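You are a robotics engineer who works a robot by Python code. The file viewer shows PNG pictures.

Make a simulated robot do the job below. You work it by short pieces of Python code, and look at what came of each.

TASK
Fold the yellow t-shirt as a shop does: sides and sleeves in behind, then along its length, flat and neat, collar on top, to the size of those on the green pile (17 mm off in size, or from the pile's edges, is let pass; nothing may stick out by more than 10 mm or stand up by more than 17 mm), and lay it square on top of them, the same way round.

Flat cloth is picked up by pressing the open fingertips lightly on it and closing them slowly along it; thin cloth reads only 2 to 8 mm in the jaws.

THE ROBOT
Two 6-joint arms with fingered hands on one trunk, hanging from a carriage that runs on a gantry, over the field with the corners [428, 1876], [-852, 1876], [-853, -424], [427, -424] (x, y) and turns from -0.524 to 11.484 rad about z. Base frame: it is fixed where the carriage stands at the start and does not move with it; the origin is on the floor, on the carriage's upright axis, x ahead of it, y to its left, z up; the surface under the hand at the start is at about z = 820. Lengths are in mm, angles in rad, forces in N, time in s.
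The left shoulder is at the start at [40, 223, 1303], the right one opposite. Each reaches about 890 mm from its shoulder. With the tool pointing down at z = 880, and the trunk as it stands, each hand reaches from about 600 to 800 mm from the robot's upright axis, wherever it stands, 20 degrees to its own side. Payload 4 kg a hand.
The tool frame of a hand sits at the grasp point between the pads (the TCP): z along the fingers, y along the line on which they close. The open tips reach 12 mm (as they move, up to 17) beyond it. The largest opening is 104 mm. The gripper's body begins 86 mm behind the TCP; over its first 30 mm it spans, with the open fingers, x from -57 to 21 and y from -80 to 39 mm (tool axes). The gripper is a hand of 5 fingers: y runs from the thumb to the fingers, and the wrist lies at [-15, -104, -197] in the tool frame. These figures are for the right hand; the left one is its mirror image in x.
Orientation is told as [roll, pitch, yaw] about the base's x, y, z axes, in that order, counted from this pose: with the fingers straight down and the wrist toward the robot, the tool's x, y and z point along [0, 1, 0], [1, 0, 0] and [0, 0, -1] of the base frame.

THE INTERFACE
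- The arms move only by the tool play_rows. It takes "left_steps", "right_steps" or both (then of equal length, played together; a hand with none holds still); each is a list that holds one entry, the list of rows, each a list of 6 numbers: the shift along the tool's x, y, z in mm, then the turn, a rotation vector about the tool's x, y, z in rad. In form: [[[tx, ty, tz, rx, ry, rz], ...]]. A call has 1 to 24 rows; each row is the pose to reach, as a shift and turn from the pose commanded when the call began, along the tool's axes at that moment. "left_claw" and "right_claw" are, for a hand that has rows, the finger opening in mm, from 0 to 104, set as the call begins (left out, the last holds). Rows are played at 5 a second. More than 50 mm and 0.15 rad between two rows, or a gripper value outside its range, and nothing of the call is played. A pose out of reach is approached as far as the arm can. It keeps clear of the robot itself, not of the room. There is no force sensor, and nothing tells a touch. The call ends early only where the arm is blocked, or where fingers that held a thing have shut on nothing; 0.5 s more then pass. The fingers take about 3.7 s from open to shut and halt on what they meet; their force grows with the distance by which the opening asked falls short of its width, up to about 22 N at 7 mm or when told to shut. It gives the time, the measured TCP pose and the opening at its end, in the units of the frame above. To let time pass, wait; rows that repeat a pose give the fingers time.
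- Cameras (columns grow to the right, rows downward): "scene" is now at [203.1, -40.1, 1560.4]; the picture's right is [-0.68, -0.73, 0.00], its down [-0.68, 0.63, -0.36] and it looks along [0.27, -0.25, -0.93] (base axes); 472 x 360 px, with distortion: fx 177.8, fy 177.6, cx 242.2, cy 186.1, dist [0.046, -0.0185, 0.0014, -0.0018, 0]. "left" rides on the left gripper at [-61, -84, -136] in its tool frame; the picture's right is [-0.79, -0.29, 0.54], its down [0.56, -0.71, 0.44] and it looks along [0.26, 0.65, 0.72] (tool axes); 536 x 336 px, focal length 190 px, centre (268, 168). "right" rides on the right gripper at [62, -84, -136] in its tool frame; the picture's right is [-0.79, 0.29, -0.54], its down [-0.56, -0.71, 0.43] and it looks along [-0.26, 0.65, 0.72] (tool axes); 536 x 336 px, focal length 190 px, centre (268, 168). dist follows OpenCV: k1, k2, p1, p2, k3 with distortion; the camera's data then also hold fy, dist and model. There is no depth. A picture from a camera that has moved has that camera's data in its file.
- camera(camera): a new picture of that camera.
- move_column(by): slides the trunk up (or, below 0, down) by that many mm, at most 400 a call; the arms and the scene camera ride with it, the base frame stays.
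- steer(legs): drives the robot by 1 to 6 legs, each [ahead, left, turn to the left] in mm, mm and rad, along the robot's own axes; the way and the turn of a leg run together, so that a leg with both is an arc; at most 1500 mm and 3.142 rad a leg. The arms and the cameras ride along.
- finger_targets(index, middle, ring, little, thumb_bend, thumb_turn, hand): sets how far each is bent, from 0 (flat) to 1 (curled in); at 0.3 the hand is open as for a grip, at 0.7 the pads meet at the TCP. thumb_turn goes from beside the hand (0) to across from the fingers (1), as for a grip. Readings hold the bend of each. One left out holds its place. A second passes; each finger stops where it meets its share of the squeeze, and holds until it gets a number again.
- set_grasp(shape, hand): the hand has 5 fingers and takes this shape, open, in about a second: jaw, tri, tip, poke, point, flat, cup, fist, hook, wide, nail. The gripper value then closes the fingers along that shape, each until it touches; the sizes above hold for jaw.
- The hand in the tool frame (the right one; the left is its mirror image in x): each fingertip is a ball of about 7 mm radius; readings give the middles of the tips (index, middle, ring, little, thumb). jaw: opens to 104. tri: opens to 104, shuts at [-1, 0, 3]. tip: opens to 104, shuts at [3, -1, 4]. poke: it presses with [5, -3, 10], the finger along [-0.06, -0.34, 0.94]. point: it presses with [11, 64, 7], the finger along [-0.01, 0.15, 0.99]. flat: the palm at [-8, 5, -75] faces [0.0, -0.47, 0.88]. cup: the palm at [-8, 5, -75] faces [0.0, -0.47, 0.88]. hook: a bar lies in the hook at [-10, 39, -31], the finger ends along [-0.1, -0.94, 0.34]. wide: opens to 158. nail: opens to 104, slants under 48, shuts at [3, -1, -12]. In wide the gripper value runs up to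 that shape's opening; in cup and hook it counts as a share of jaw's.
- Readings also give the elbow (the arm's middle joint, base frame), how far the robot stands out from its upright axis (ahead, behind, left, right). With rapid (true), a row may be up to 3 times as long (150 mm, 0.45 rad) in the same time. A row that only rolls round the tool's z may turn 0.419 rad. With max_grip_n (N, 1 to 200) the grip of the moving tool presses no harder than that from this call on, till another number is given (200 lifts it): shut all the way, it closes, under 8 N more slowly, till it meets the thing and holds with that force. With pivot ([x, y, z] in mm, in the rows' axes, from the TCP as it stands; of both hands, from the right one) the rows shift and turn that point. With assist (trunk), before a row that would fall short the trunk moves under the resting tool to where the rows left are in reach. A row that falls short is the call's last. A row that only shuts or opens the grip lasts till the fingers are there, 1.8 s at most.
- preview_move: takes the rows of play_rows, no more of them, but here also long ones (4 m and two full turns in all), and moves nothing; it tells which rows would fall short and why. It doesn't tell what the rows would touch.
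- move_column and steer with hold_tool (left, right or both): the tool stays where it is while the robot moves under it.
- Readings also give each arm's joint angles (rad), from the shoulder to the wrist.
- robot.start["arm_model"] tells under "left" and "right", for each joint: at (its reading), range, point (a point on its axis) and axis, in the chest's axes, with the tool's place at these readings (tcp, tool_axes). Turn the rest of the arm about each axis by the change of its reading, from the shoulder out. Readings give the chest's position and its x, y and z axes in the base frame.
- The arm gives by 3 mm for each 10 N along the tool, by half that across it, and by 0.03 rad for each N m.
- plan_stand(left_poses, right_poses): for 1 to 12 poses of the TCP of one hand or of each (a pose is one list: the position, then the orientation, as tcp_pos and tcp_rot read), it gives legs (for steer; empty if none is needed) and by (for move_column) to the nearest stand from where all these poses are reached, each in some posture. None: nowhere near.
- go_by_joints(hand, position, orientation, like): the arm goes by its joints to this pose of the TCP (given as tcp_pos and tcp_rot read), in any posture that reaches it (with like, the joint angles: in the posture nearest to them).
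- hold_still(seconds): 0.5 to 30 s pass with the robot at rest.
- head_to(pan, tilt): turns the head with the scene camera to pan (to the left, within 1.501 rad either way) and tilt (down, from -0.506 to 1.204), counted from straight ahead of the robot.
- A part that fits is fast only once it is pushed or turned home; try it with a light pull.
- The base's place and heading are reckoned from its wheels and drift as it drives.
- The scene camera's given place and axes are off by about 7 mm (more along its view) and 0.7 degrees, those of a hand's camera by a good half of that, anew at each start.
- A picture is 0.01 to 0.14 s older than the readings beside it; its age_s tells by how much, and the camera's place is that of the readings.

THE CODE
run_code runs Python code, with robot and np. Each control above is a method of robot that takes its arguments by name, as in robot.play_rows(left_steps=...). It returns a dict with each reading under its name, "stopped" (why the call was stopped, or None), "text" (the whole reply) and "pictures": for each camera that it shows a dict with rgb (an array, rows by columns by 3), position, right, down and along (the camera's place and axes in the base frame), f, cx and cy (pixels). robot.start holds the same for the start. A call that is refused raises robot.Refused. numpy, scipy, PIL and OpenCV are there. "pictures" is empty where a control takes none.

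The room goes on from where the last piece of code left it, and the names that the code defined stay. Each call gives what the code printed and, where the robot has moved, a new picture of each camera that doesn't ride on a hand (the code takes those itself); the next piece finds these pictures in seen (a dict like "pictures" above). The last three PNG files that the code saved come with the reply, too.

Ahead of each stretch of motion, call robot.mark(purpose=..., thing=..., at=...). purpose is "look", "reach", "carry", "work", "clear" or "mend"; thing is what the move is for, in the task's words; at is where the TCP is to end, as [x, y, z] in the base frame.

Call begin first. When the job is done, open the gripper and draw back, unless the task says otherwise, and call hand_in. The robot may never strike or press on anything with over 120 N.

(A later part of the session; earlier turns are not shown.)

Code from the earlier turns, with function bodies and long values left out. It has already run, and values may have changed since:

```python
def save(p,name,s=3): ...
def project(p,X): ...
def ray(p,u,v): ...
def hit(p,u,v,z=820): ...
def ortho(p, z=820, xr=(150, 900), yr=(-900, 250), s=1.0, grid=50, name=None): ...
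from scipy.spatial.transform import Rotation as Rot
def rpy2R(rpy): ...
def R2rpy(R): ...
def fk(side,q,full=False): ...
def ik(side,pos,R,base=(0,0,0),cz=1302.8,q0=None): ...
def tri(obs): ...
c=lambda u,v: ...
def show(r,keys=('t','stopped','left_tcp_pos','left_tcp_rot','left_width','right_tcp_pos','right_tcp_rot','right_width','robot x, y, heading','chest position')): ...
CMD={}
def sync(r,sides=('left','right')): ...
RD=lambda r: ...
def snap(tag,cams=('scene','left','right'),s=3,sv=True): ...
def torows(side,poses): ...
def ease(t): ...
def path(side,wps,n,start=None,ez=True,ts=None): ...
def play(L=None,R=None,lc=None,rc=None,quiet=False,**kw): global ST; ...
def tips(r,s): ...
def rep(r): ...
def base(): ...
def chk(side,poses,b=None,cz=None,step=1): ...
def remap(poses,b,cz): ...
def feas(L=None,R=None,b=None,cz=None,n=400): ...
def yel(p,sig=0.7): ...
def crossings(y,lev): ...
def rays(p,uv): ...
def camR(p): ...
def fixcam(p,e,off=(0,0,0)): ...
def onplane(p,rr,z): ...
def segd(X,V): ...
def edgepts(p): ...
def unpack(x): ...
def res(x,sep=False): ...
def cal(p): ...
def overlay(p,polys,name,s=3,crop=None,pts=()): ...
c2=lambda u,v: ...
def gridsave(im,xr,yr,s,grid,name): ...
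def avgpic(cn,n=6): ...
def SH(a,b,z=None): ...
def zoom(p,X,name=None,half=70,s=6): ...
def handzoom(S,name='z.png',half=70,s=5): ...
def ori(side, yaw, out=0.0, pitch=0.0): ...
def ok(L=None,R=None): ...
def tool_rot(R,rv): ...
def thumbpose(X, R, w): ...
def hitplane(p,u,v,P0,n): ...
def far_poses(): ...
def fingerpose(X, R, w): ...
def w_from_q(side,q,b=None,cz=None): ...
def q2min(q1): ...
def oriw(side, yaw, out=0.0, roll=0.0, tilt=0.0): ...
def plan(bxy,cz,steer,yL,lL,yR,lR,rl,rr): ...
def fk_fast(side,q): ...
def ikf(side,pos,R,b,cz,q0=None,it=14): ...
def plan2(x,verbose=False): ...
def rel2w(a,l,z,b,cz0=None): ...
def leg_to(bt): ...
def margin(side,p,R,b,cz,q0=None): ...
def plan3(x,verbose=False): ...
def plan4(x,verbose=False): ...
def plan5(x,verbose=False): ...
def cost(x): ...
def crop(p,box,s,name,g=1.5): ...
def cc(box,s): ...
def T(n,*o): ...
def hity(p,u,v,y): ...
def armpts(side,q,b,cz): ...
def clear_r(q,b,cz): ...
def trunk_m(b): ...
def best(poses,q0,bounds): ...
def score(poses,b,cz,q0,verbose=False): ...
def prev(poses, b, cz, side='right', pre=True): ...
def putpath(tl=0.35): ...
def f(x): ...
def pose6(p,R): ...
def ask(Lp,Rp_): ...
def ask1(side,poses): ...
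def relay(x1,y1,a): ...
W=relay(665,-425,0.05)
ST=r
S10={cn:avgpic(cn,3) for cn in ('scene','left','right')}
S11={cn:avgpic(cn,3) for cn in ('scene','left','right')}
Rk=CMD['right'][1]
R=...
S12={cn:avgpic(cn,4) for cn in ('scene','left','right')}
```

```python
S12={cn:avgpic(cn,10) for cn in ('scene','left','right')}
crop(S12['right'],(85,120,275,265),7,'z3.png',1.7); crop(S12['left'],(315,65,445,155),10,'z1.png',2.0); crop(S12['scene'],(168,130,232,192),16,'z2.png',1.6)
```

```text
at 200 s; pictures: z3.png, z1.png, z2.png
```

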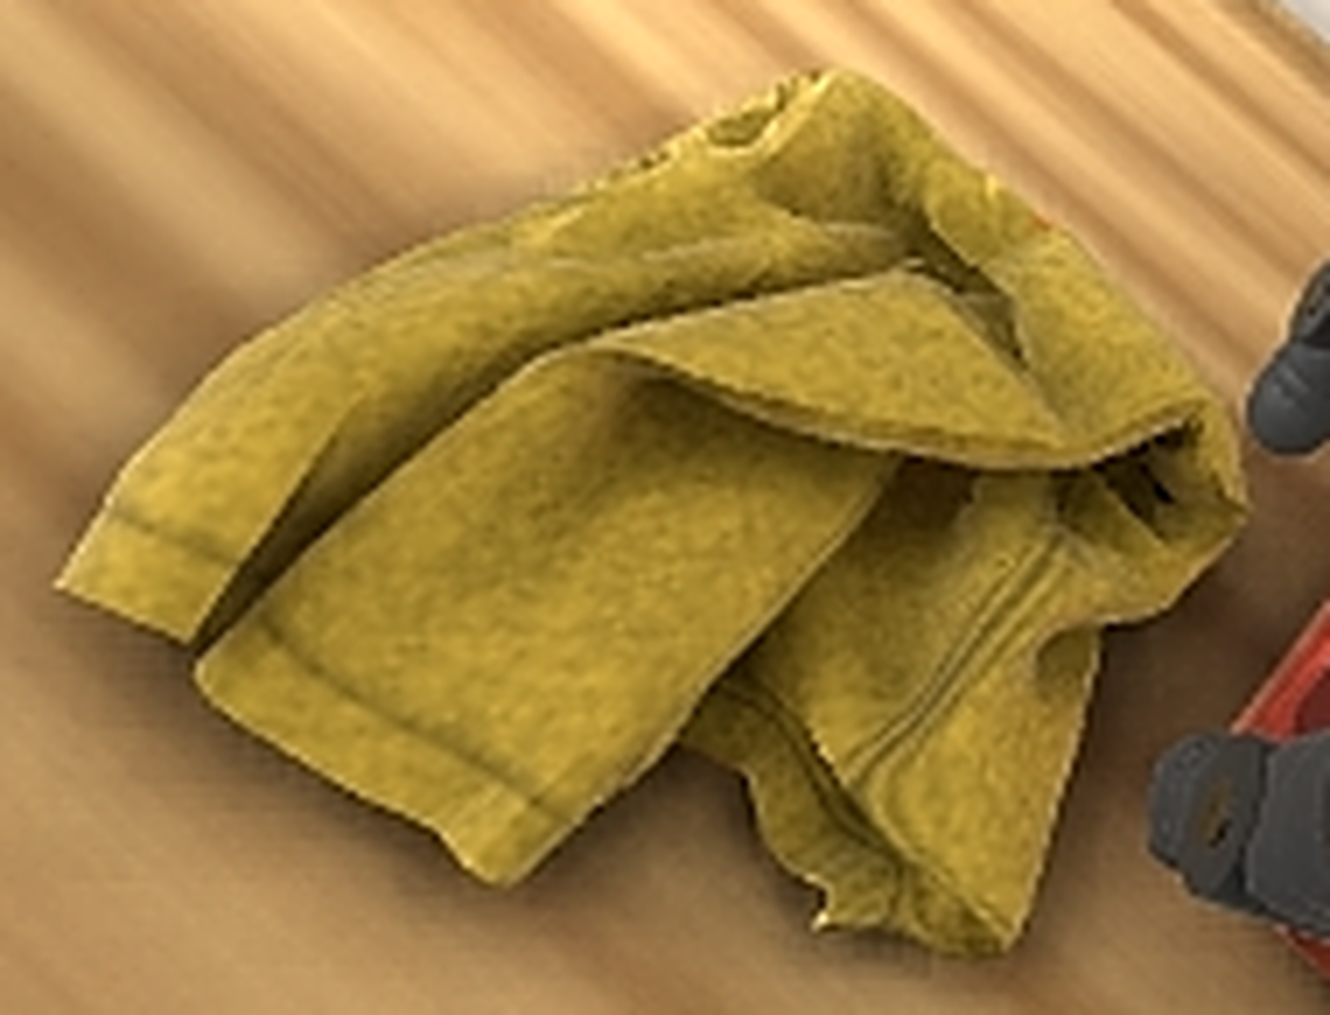

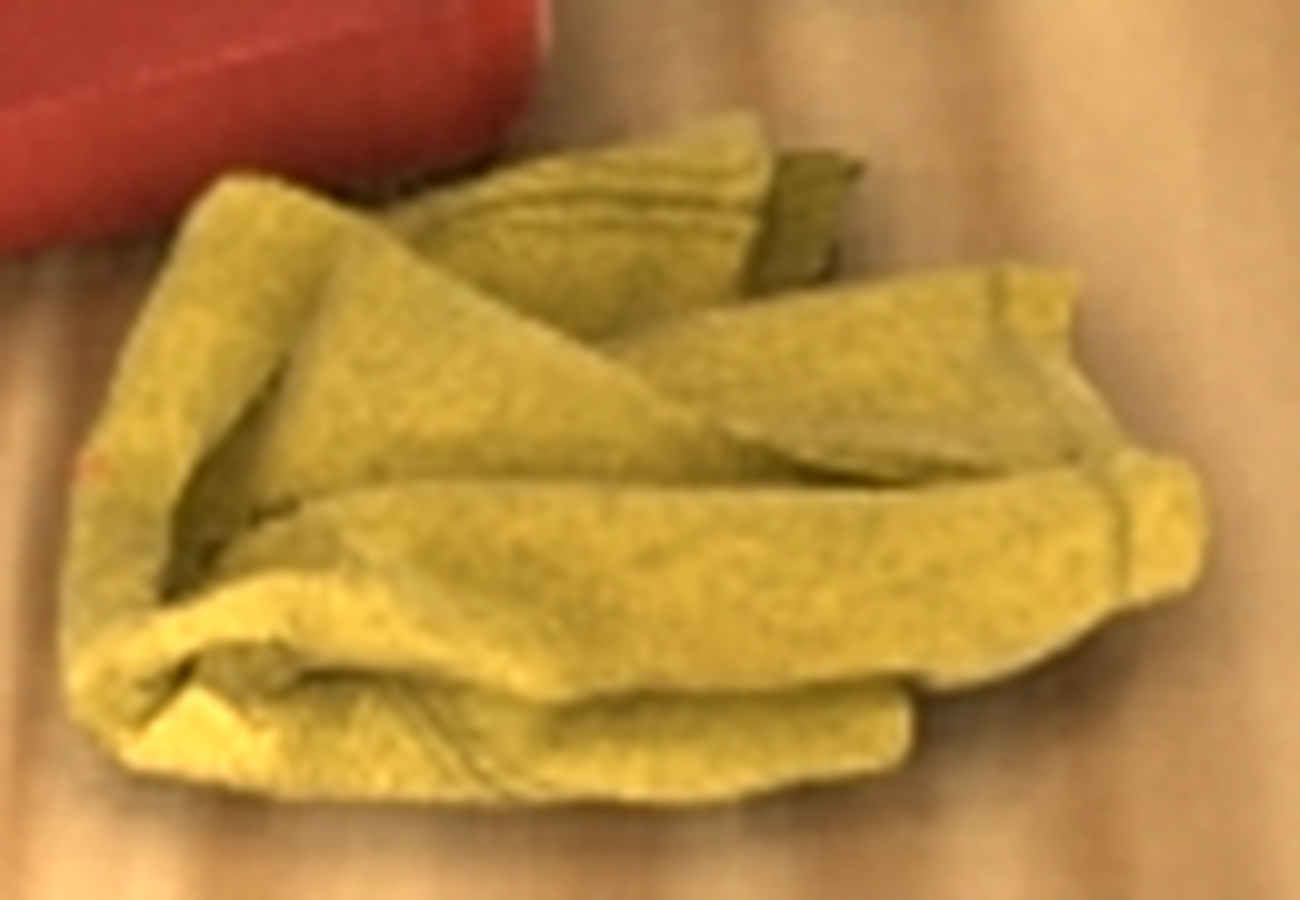

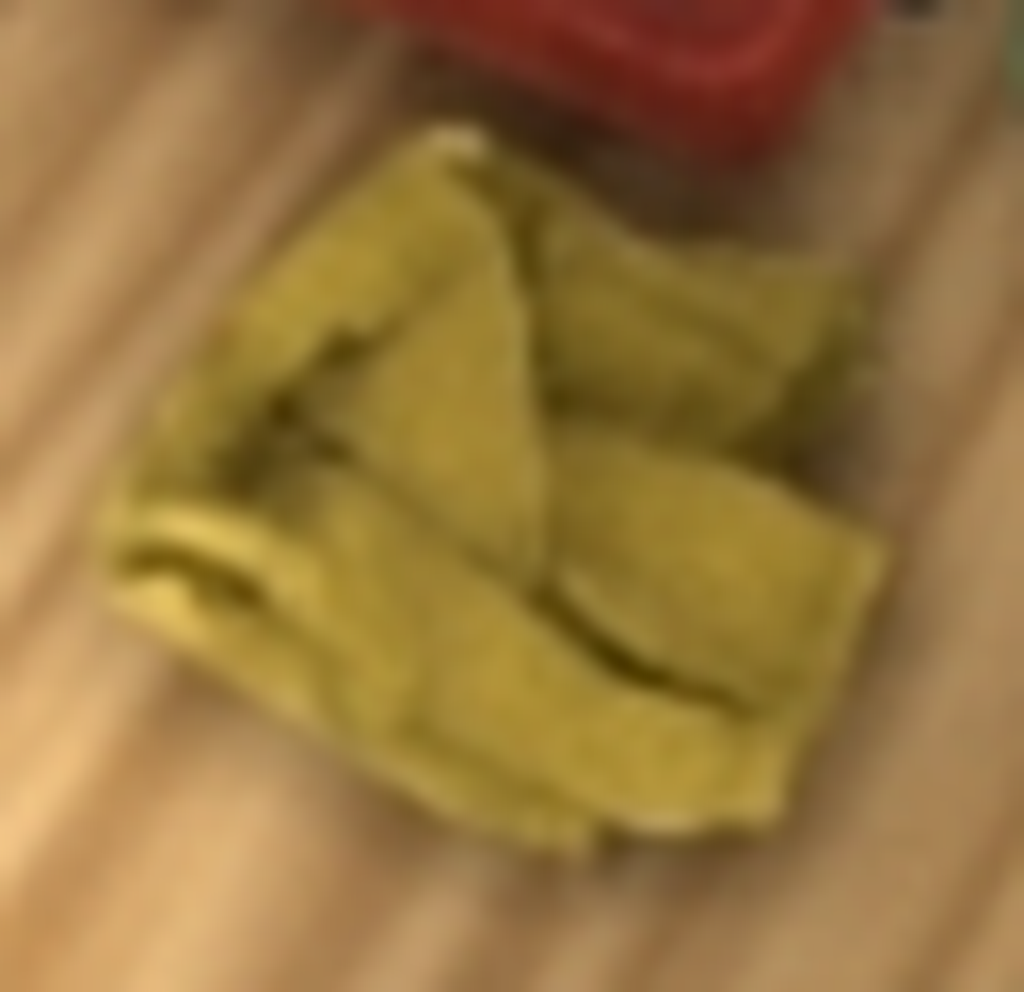

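```python
zr=cc((85,120,275,265),7); zl=cc((315,65,445,155),10); zs=cc((168,130,232,192),16)
pl,pr,ps=cal(S12['left']),cal(S12['right']),cal(S12['scene'])
T('R flap corner',(pl,*zl(1078,272)),(pr,*zr(505,887)),(ps,*zs(890,548)))
T('R flap stitch end',(pl,*zl(997,270)),(pr,*zr(570,828)))
T('R crease corner',(pl,*zl(1125,450)),(pr,*zr(197,668)))
T('R stitch at crease',(pl,*zl(1075,460)),(pr,*zr(258,615)))
T('L roll left',(pl,*zl(1195,590)),(pr,*zr(55,585)))
T('L roll right',(pl,*zl(1192,462)),(pr,*zr(190,640)))
T('L stitch left',(pl,*zl(1125,605)),(pr,*zr(108,510)))
T('L stitch right',(pl,*zl(1105,478)),(pr,*zr(230,575)))
T('R crease apex',(pl,*zl(715,425)),(pr,*zr(590,345)))
T('R fold corner',(pl,*zl(235,180)),(pr,*zr(1205,400)),(ps,*zs(450,140)))
T('R shoulder top',(pl,*zl(755,112)),(pr,*zr(1010,945)),(ps,*zs(850,270)))
T('R collar pt',(pl,*zl(865,165)),(pr,*zr(815,928)))
T('R armhole top',(pl,*zl(755,205)),(pr,*zr(850,780)))
T('carrot tip',(pl,*zl(90,462)),(pr,*zr(1042,222)))
T('L shoulder',(pl,*zl(910,735)),(ps,*zs(590,845)))
T('L roll bulge',(pl,*zl(960,690)),(ps,*zs(640,825)))
T('L fold corner',(pl,*zl(85,690)),(pr,*zr(830,72)),(ps,*zs(110,520)))
ortho(pr,835,(400,720),(-580,-280),3,25,'z3.png');ortho(pl,835,(400,720),(-580,-280),3,25,'z1.png');
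```

```text
R flap corner [ 469.4 -474.3  832.5] [[-1.0, -0.3], [-0.4, -0.3], [0.3, 0.2]]
R flap stitch end [ 482.3 -474.8  835.2] [[-0.3, -0.0], [-0.4, 0.2]]
R crease corner [ 462.1 -411.9  841.8] [[1.9, 0.1], [2.9, -1.1]]
R stitch at crease [ 471.9 -409.7  843.7] [[0.7, 0.1], [1.0, -0.4]]
L roll left [ 455.2 -381.4  835.7] [[0.4, 0.0], [0.6, -0.2]]
L roll right [ 458.4 -406.5  844.3] [[-1.8, -0.2], [-2.7, 1.0]]
L stitch left [ 467.  -375.6  840.5] [[-0.1, -0.0], [-0.1, 0.0]]
L stitch right [ 470.3 -401.5  847.5] [[-0.7, -0.1], [-1.1, 0.4]]
R crease apex [ 535.3 -407.8  870.5] [[-1.5, -0.4], [-2.0, 0.8]]
R fold corner [ 633.4 -507.1  876.2] [[0.8, -0.8], [0.4, 1.4], [-0.9, 0.3]]
R shoulder top [ 527.5 -553.2  826.5] [[-0.9, -0.2], [0.2, -1.4], [0.7, 0.3]]
R collar pt [ 502.7 -521.8  828.8] [[0.6, 0.1], [0.9, -0.6]]
R armhole top [ 524.9 -506.3  836.7] [[0.4, 0.1], [0.6, -0.4]]
carrot tip [ 664.7 -435.3  856.2] [[0.4, 0.3], [0.6, -0.3]]
L shoulder [ 499.2 -358.4  826.8] [[0.1, 0.1], [-0.0, -0.0]]
L roll bulge [ 490.8 -370.2  825. ] [[-0.0, -0.0], [0.0, 0.0]]
L fold corner [ 654.8 -366.7  855.7] [[1.0, -0.9], [1.7, 0.3], [-0.5, 0.8]]
at 200 s; pictures: z3.png, z1.png
```

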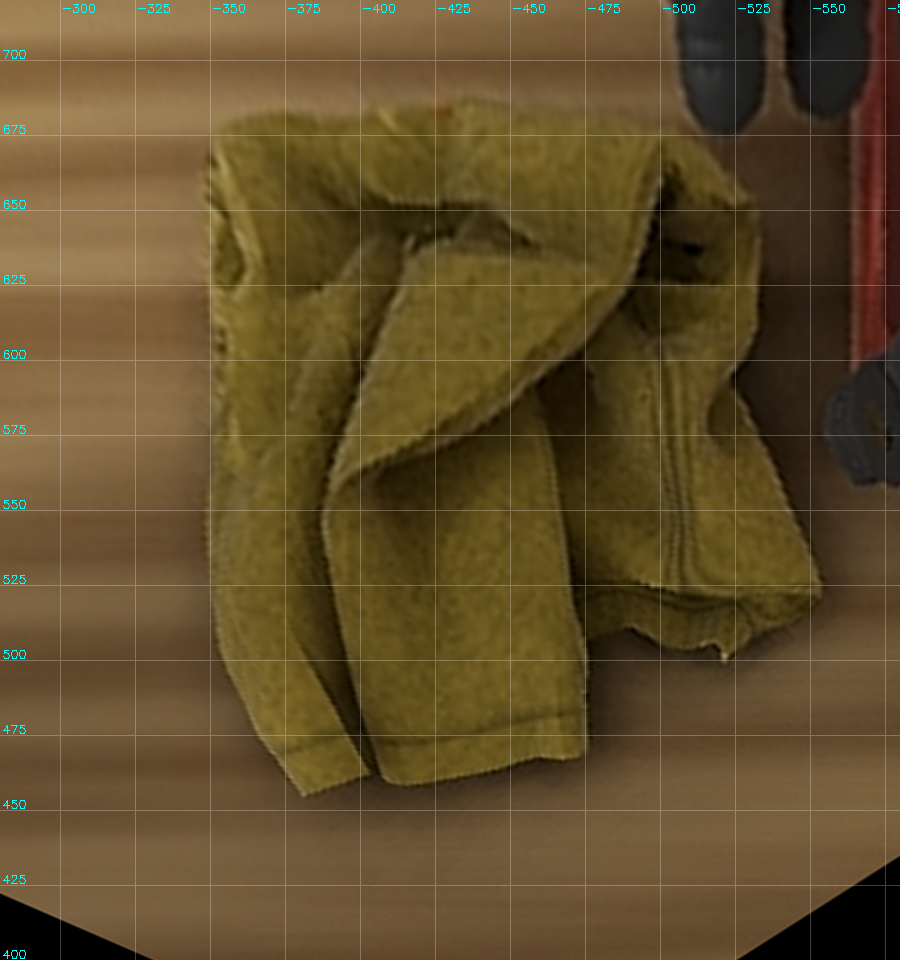

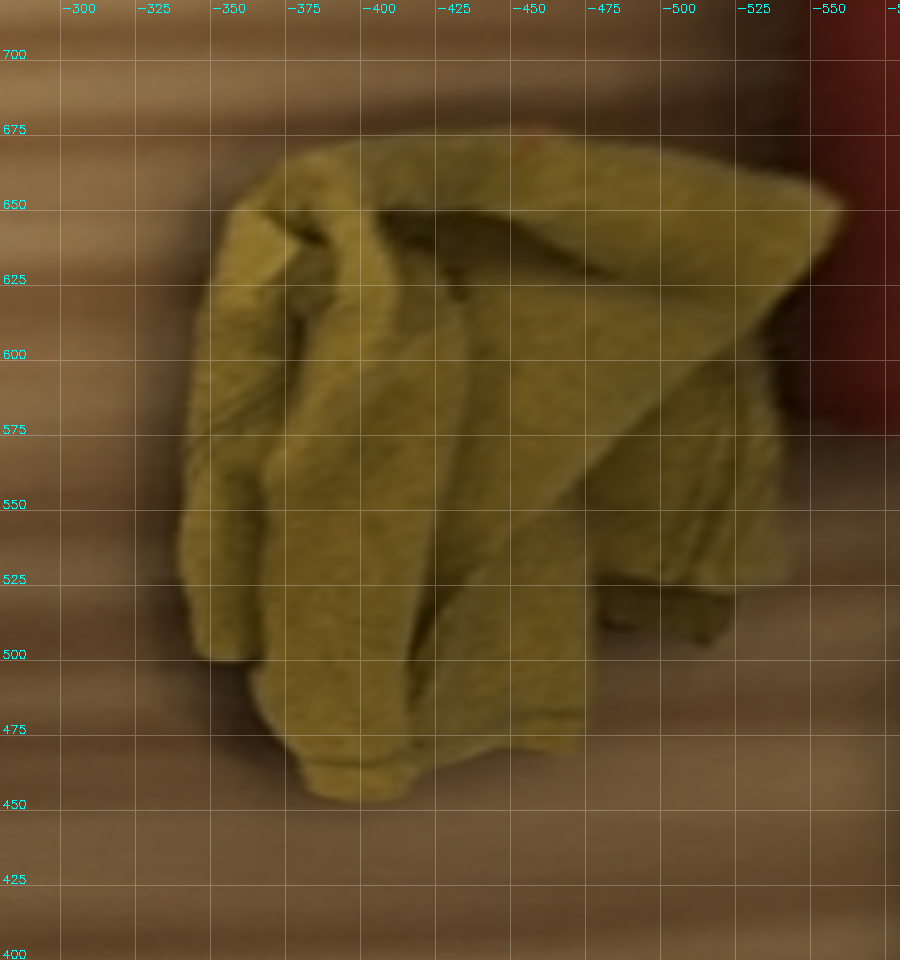

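```python
Rd=oriw('right',1.57,0.0,0,0.0)
R=path('right',[((545,-440,935),oriw('right',1.2,0.03,0,0.03)),((545,-414,875),Rd),((545,-414,832.5),Rd)],20,ts=[0,0.45,0.72,1])
print(max(np.linalg.norm(Rot.from_matrix(R[i][1].T@R[i+1][1]).as_rotvec()) for i in range(19)))
R2=path('right',[((380,-314,832.5),Rd)],14,start=R[-1])
print(feas(R=R+R2[3::3]+R2[-1:]))
chk('right',[R[-1],R2[-1]])
```

```text
0.12821110104079822
Traceback (most recent call last):
  File "code115", line 5, in <module>
    print(feas(R=R+R2[3::3]+R2[-1:]))
          ~~~~^^^^^^^^^^^^^^^^^^^^^^
  File "code9", line 12, in feas
    r=robot.preview_move(**a)
Refused: the rows must be a list of 1 to 24 entries
at 200 s; pictures: none, as the robot has not moved
```

```python
print(feas(R=R[1::2]+R2[3::3]+R2[-1:]))
chk('right',[R[-1],R2[6],R2[-1]])
```

```text
right hand would fall short: row 13, 14, 15 (row 13: joint 5 at its end (1 is at the shoulder); short by 31.0 mm and 0.0 rad; another posture of the arm reaches the last pose; with assist the robot looks for a place from which the rows are in reach)
right [ 545. -414.  833.] [0.   0.   1.57] q [ 0.98 -0.01  0.    0.46  0.6  -1.66 -1.9 ] e 0.0 m 0.35 elb [ 293. -377. 1135.] wr [ 560. -518. 1030.]
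right [ 462. -364.  832.] [0.   0.   1.57] q [ 0.5  -0.06  0.    1.35  0.62 -1.98 -1.65] e 0.0 m 0.03 elb [ 192. -325. 1013.] wr [ 477. -468. 1030.]
right [ 380. -314.  832.] [0.   0.   1.57] q [ 0.18 -0.11  0.    1.78  0.61 -2.01 -1.59] e 19.8 m 0.0 elb [ 102. -274.  968.] wr [ 381. -424. 1018.]
at 200 s; pictures: scene
```

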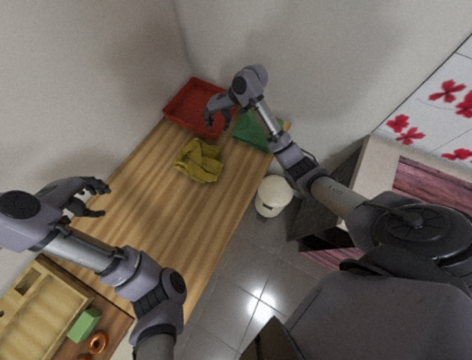

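```python
Rd=oriw('right',1.35,-0.14,0,0.0)
p0_=np.array([558,-413,833.0]); p1_=p0_+[-150,95,0]
TP=np.array([[11,58,3],[-10,59,4],[-31,59,0],[-55,55,-18],[0,-60,2]])
print(np.round(p0_+TP@Rd.T))
R=path('right',[((552,-440,935),oriw('right',1.05,-0.08,0,0.03)),(p0_+[0,0,42],Rd),(p0_,Rd)],18,ts=[0,0.45,0.72,1])
R2=path('right',[(p1_,Rd)],14,start=R[-1])
print(feas(R=R[1::2]+R2[3::3]+R2[-1:]+[(p1_+[0,-20,70],oriw('right',1.0,-0.14))]))
chk('right',[R[-1],R2[6],R2[-1]])
```

```text
[[ 560. -354.  828.]
 [ 581. -358.  830.]
 [ 601. -362.  837.]
 [ 621. -371.  858.]
 [ 545. -472.  831.]]
every row is in reach
right [ 558. -413.  833.] [-0.14  0.    1.35] q [ 0.72 -0.    0.    0.97  0.66 -1.62 -1.67] e 0.0 m 0.39 elb [ 241. -363. 1061.] wr [ 523. -512. 1030.]
right [ 483. -366.  833.] [-0.14  0.    1.35] q [ 0.41 -0.05  0.    1.49  0.63 -1.78 -1.54] e 0.0 m 0.22 elb [ 165. -319.  996.] wr [ 448. -465. 1030.]
right [ 408. -318.  833.] [-0.14  0.    1.35] q [ 0.16 -0.14  0.    1.84  0.55 -1.88 -1.51] e 0.0 m 0.13 elb [  99. -264.  968.] wr [ 373. -417. 1030.]
at 200 s; pictures: scene
```

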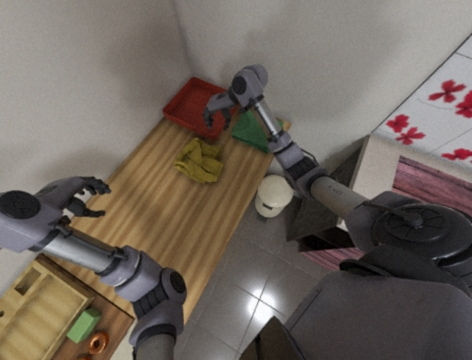

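```python
Rd=oriw('right',1.35,-0.14,0,0.02)
p0_=np.array([556,-414,832.0]); p1_=p0_+[-150,95,0]
print(np.round(p0_+TP@Rd.T,1))
R=path('right',[((552,-440,935),oriw('right',1.05,-0.08,0,0.03)),(p0_+[0,0,42],Rd),(p0_,Rd)],18,ts=[0,0.45,0.72,1])
R2=path('right',[(p0_+(p1_-p0_)*0.35,Rd)],6,start=R[-1],ez=False)
ok(R=R+R2)
robot.mark(purpose='mend',thing='yellow t-shirt',at=[float(v) for v in p1_])
play(R=R+R2,rc=104)
S13={cn:avgpic(cn,3) for cn in ('scene','left','right')}
crop(S13['left'],(300,40,510,190),6,'z1.png',2.0); crop(S13['right'],(0,0,536,336),2,'z3.png',1.3)
```

```text
[[ 558.5 -355.   828.7]
 [ 579.1 -358.7  830.6]
 [ 598.9 -363.3  837.5]
 [ 618.6 -372.2  858.6]
 [ 543.1 -472.6  828.8]]
t 204.8 stopped None chest [41.3, -58.8, 1299.7]
  left [610.8, -116.0, 1075.3] [-0.099, -0.002, -0.93] err [-0.3 -1.2  0.1] w 44.5 bend [0.53, 0.53, 0.53, 0.53, 0.52, 1.0]
     tips [[-7.8, 29.9, 3.4], [9.7, 29.0, 3.4], [27.6, 30.2, 0.7], [49.0, 29.8, -12.3], [0.1, -29.1, 3.1]]
  right [503.7, -381.3, 832.4] [-0.138, -0.019, 1.349] err [ 0.2 -0.6  0.4] w 98.7 bend [0.3, 0.3, 0.3, 0.31, 0.34, 0.98]
     tips [[11.5, 58.2, 2.7], [-9.8, 58.6, 4.1], [-30.6, 59.0, 1.4], [-55.5, 53.7, -17.2], [-0.4, -59.2, 2.0]]
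at 205 s; pictures: scene, z1.png, z3.png
```

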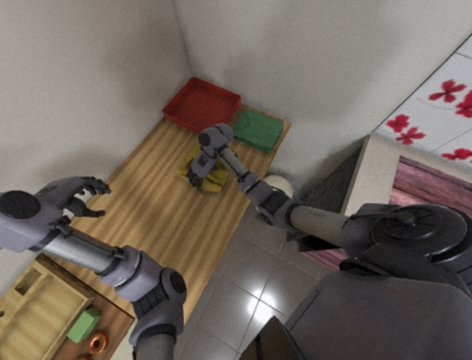

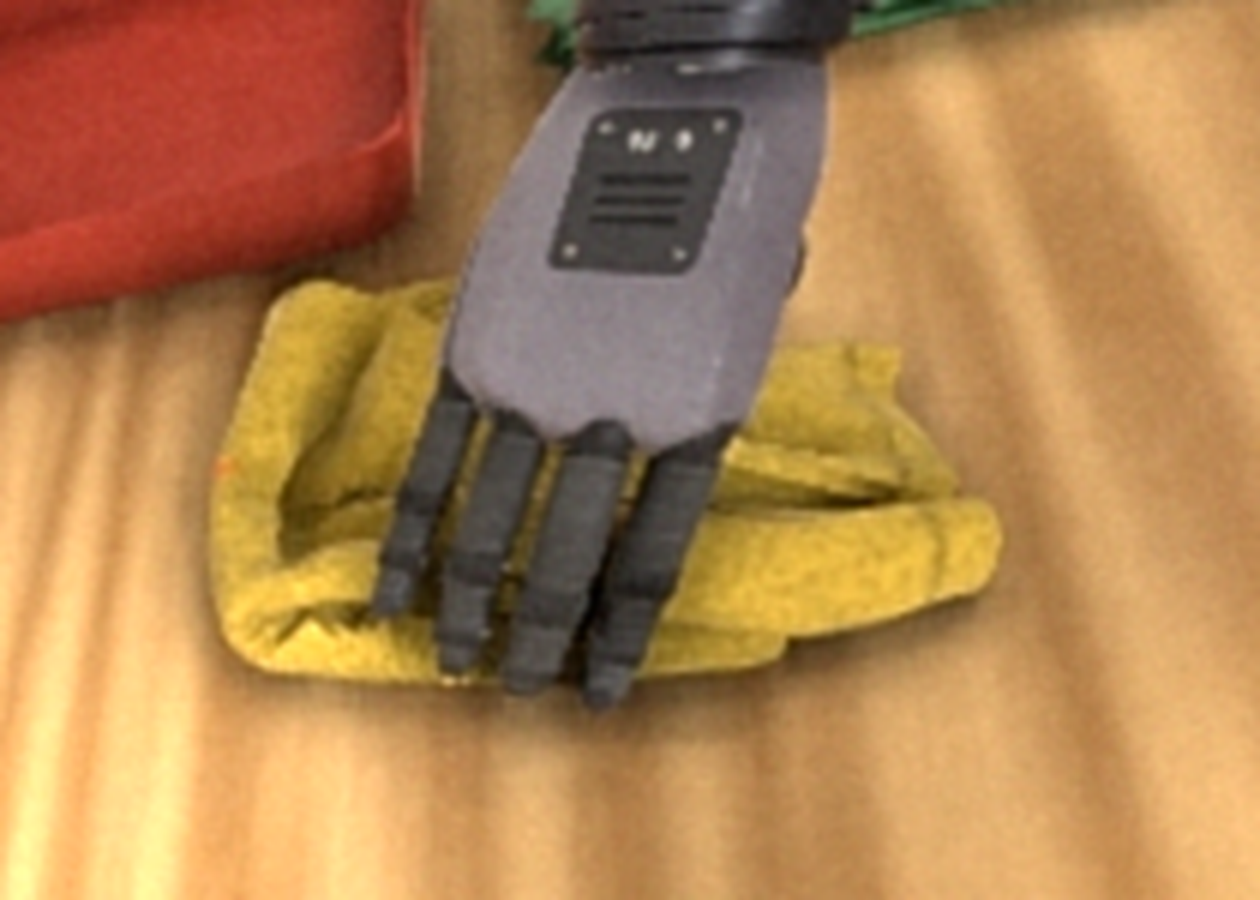

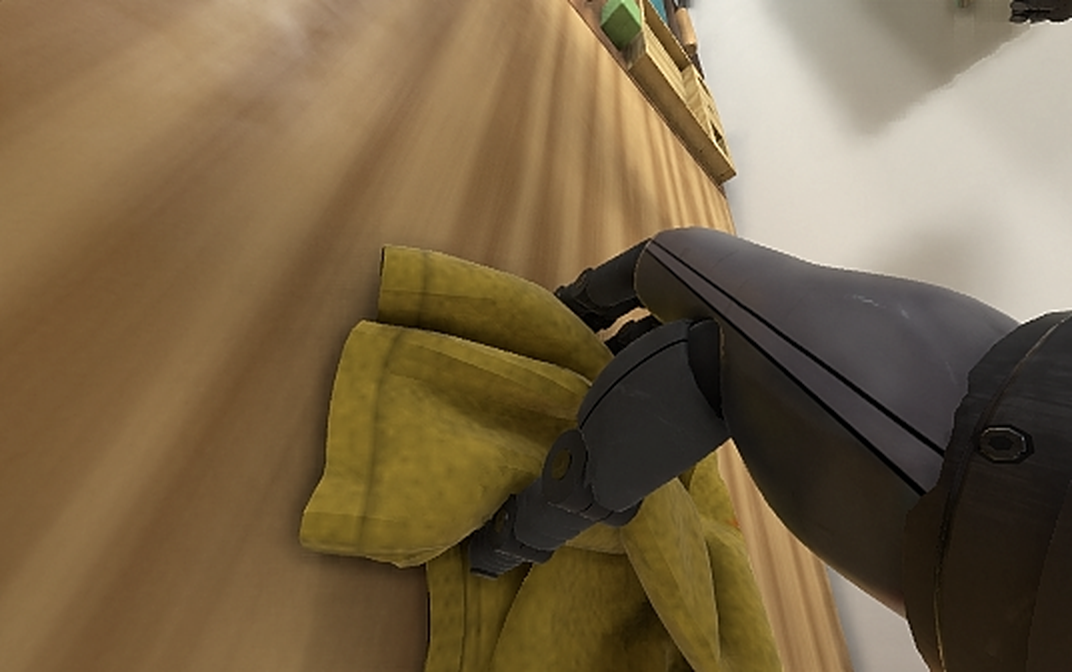

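```python
zl=cc((300,40,510,190),6); pl,pr,ps=cal(S13['left']),cal(S13['right']),cal(S13['scene'])
T('carrot',(pl,*zl(222,465)),(pr,*c2(737,520)))
T('R flap corner',(pl,*zl(900,348)),(pr,*c2(303,545)))
T('L roll',(pl,*zl(995,505)),(pr,*c2(380,290)))
print('carrot',hit(pl,*zl(222,465),856),'L shoulder',hit(pl,*zl(785,645),827))
print(np.round(tips(ST,'right'),1))
ortho(pl,830,(380,720),(-580,-260),3,25,'z1.png');ortho(pr,830,(380,720),(-580,-260),3,25,'z3.png');
```

```text
carrot [ 630.4 -407.   857.8] [[0.2, 0.4], [1.1, 0.7]]
R flap corner [ 429.6 -447.3  832.2] [[-1.5, -0.4], [-3.6, -2.9]]
L roll [ 418.9 -371.4  841.4] [[-2.3, -0.2], [-3.3, -3.1]]
carrot [ 631.62040264 -410.15444813  856.        ] L shoulder [ 462.87616357 -334.81146428  827.        ]
[[ 505.8 -322.   829.3]
 [ 526.6 -326.4  830.8]
 [ 546.4 -330.5  836.3]
 [ 566.7 -341.   858.1]
 [ 491.3 -439.2  829.3]]
at 205 s; pictures: z1.png, z3.png
```

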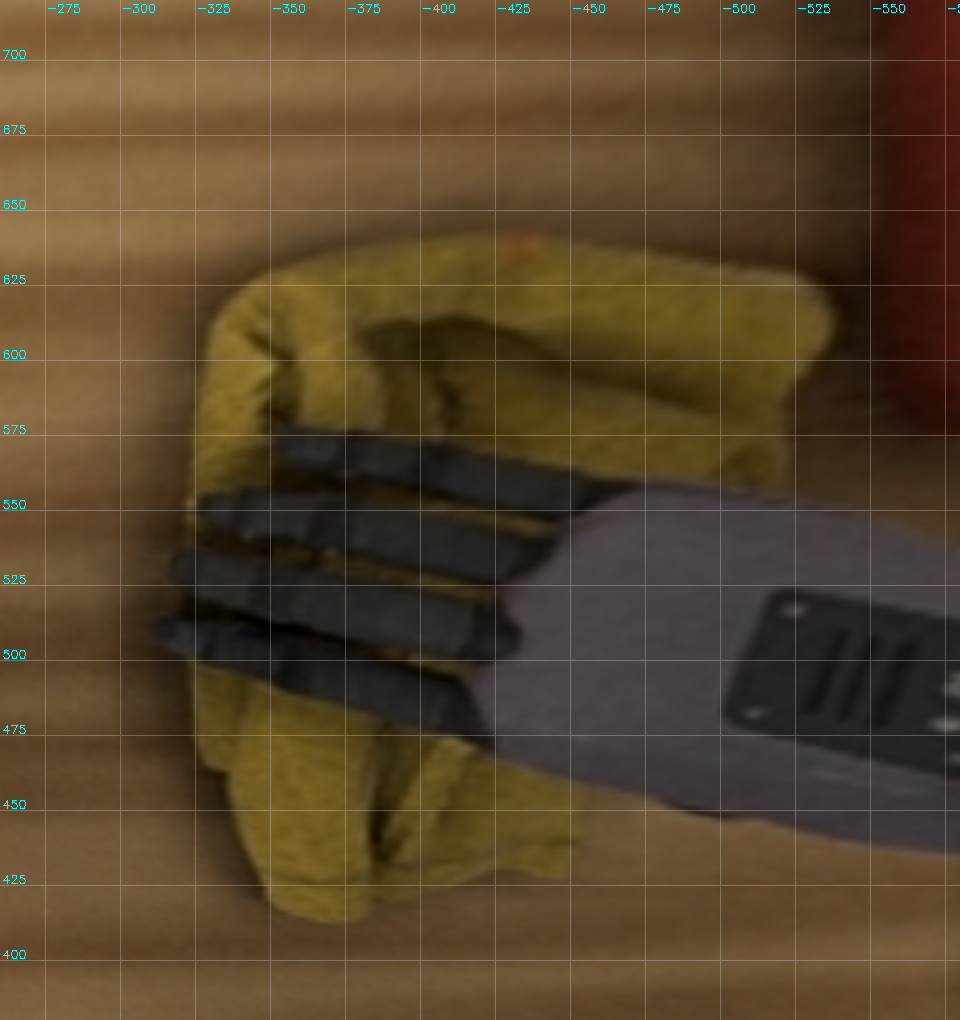

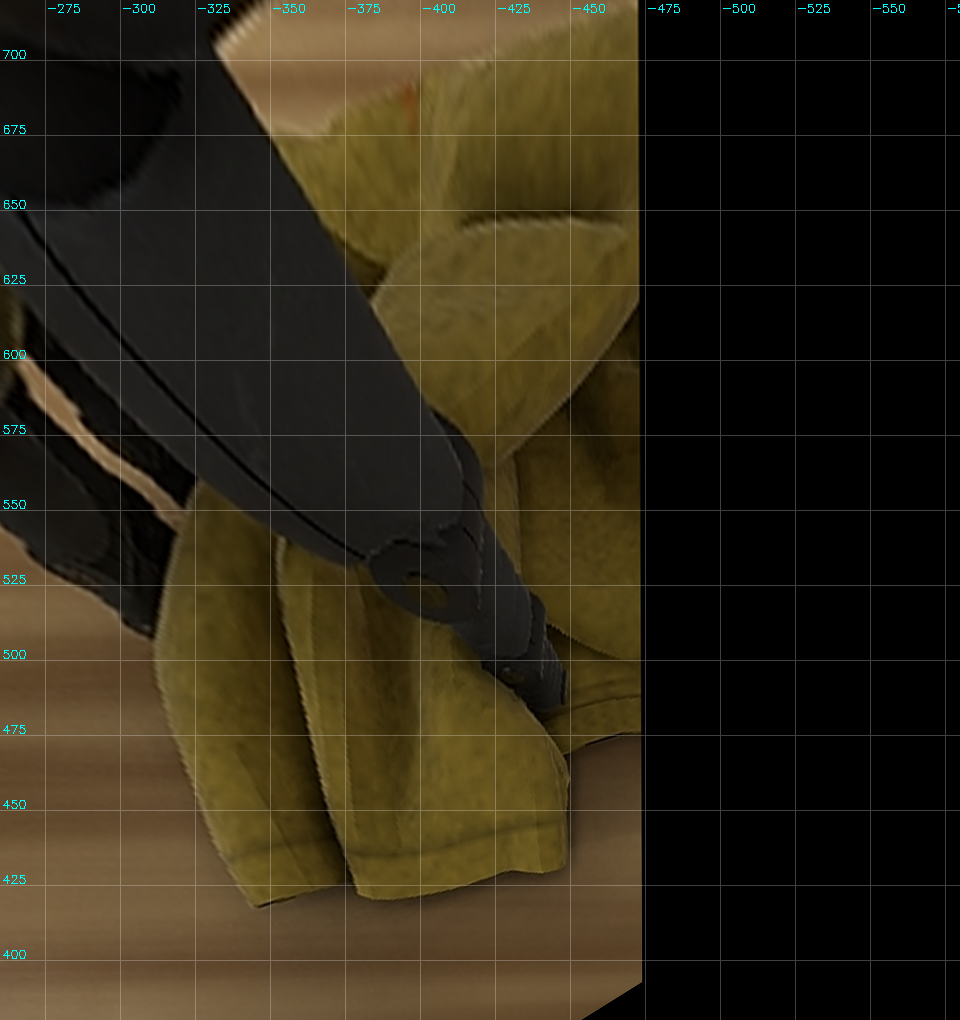

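```python
pa=CMD['right'][0]; pb=pa+[24,-15,-3.2]; pc_=pb+[-118,72,0]
R=path('right',[(pa+[4,-1,20],Rd),(pb+[-2,0,22],Rd),(pb,Rd)],9,ez=False)
R2=path('right',[(pc_,Rd)],15,start=R[-1])
ok(R=R+R2)
robot.mark(purpose='mend',thing='yellow t-shirt',at=[float(v) for v in pc_])
play(R=R+R2)
S14={cn:avgpic(cn,3) for cn in ('scene','left','right')}
ortho(cal(S14['left']),830,(260,620),(-540,-200),3,25,'z1.png'); crop(S14['right'],(0,0,536,336),2,'z3.png',1.3); save(S14['left'],'z2.png',2)
```

```text
t 210.7 stopped None chest [41.7, -59.0, 1299.7]
  left [611.2, -116.3, 1075.5] [-0.099, -0.002, -0.93] err [ 0.1 -1.5  0.3] w 44.5 bend [0.53, 0.53, 0.53, 0.53, 0.52, 1.0]
     tips [[-7.8, 29.9, 3.4], [9.7, 29.0, 3.4], [27.6, 30.2, 0.7], [49.0, 29.8, -12.3], [0.1, -29.1, 3.1]]
  right [411.6, -324.8, 832.3] [-0.143, -0.023, 1.349] err [ 2.1 -1.1  3.5] w 91.3 bend [0.32, 0.3, 0.3, 0.31, 0.38, 0.97]
     tips [[11.4, 56.5, 3.0], [-9.8, 58.6, 4.1], [-30.6, 59.0, 1.4], [-55.5, 53.7, -17.2], [1.2, -57.3, 1.3]]
at 211 s; pictures: scene, z1.png, z3.png, z2.png
```

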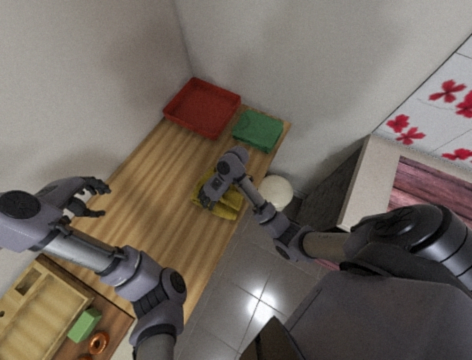

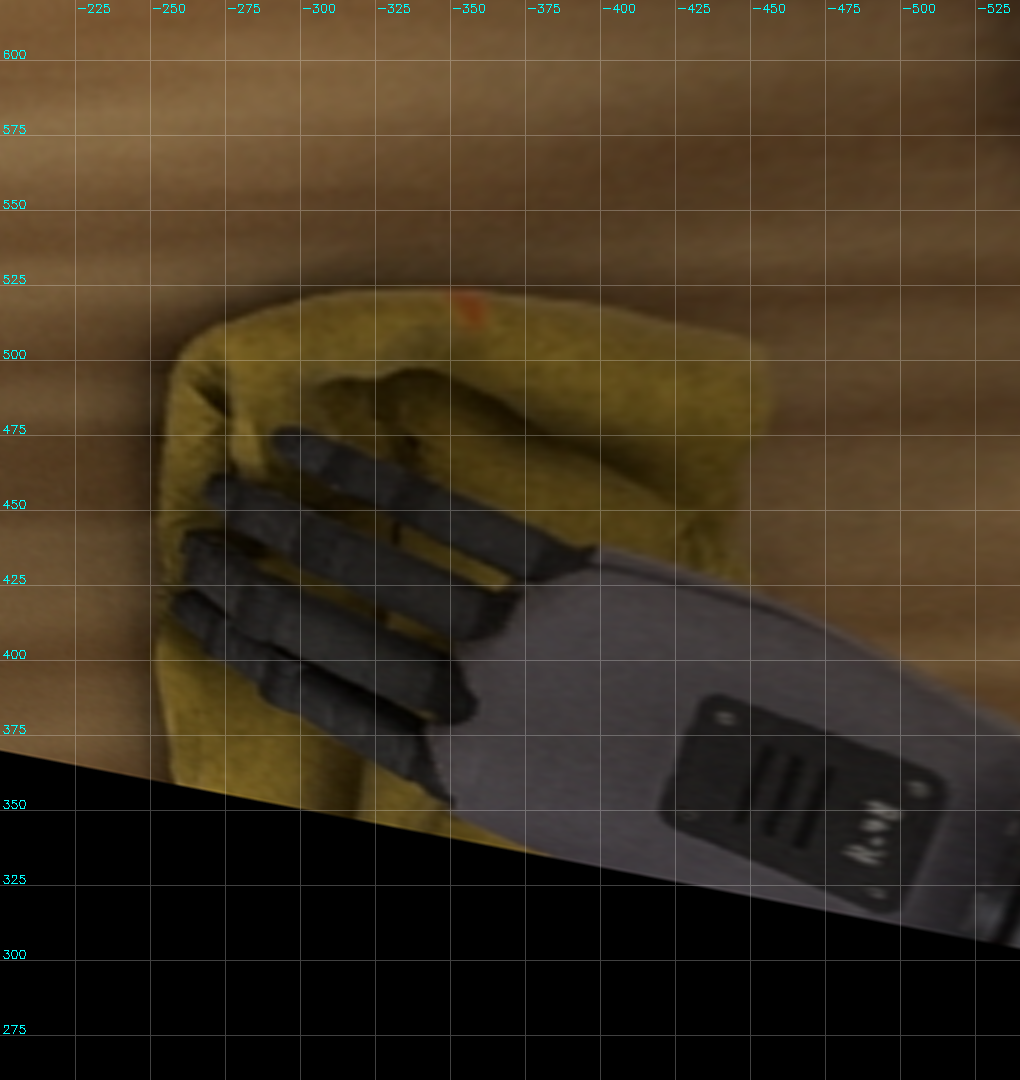

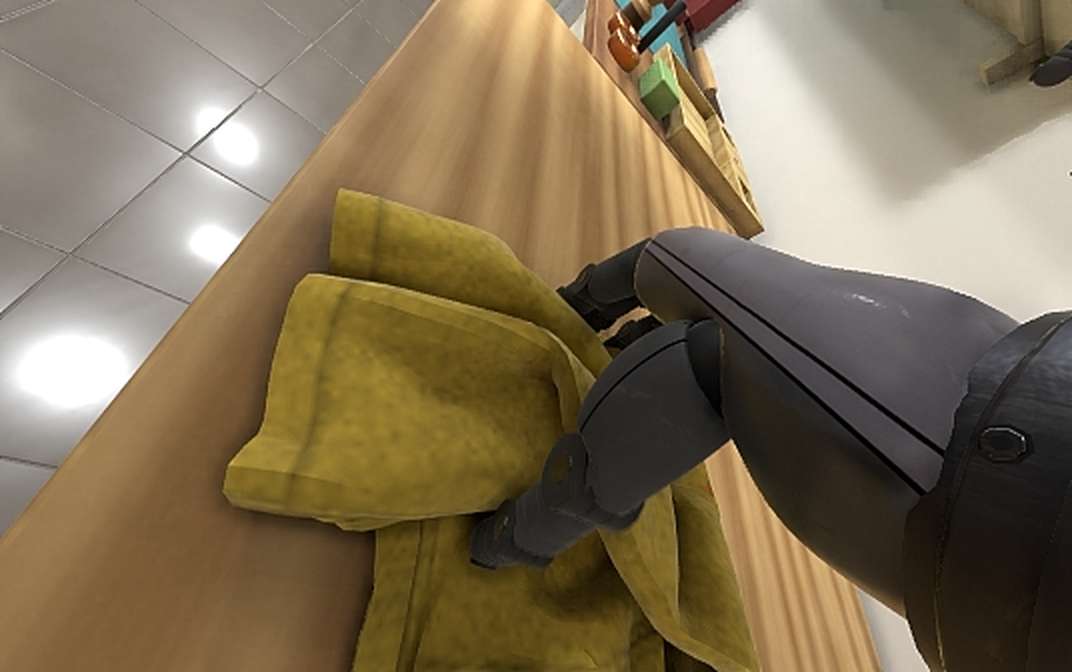

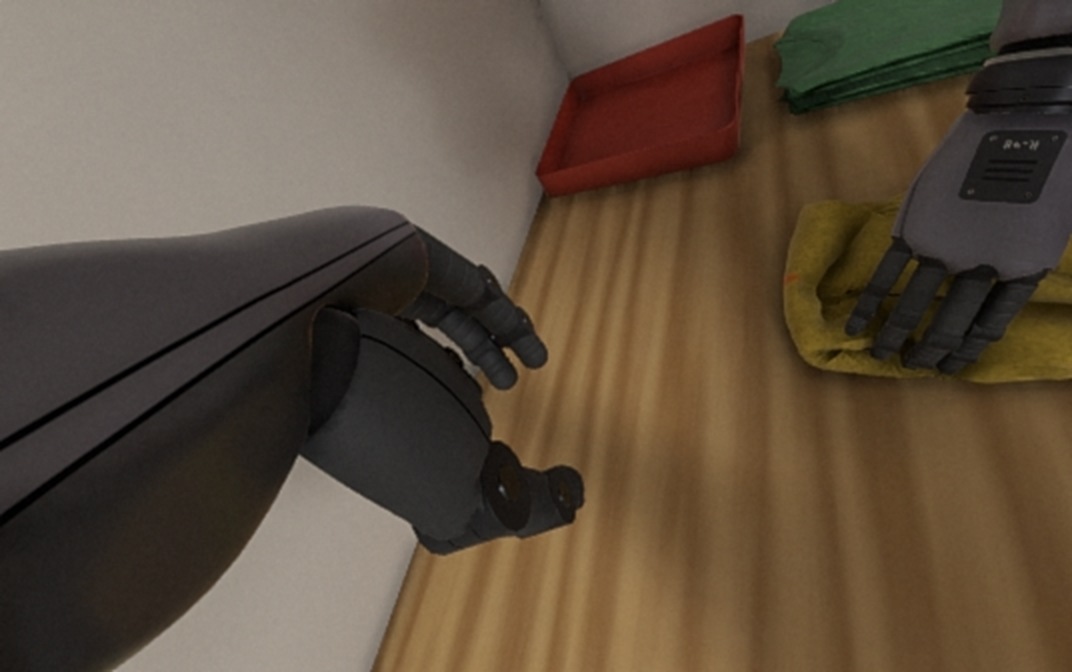

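```python
pa=CMD['right'][0]
R=path('right',[(pa+[0,-2,62],Rd),((365,-410,935),oriw('right',0.6,0.15,0,0.15))],13,ts=[0,0.35,1])
ok(R=R)
robot.mark(purpose='mend',thing='hem of the yellow t-shirt',at=[365,-410,935])
play(R=R[:4],quiet=True); play(R=R[4:],rc=40)
S15={cn:avgpic(cn,6) for cn in ('scene','left','right')}
ortho(cal(S15['scene']),835,(260,560),(-500,-220),3,25,'z1.png'); crop(S15['right'],(0,0,536,336),2,'z3.png',1.3); save(S15['left'],'z2.png',2)
```

```text
t 218.6 stopped None chest [41.4, -58.7, 1299.7]
  left [610.9, -115.8, 1075.3] [-0.099, -0.002, -0.93] err [-0.2 -1.   0.1] w 44.5 bend [0.53, 0.53, 0.53, 0.53, 0.52, 1.0]
     tips [[-7.8, 29.9, 3.4], [9.7, 29.0, 3.4], [27.6, 30.2, 0.7], [49.0, 29.8, -12.3], [0.1, -29.1, 3.1]]
  right [365.0, -410.9, 935.7] [0.152, -0.148, 0.6] err [ 0.  -0.9  0.7] w 39.8 bend [0.54, 0.55, 0.54, 0.54, 0.55, 1.0]
     tips [[7.9, 26.6, 4.3], [-10.6, 27.1, 3.5], [-27.5, 28.3, -0.2], [-50.2, 28.7, -12.5], [0.1, -28.5, 3.0]]
at 219 s; pictures: scene, z1.png, z3.png, z2.png
```

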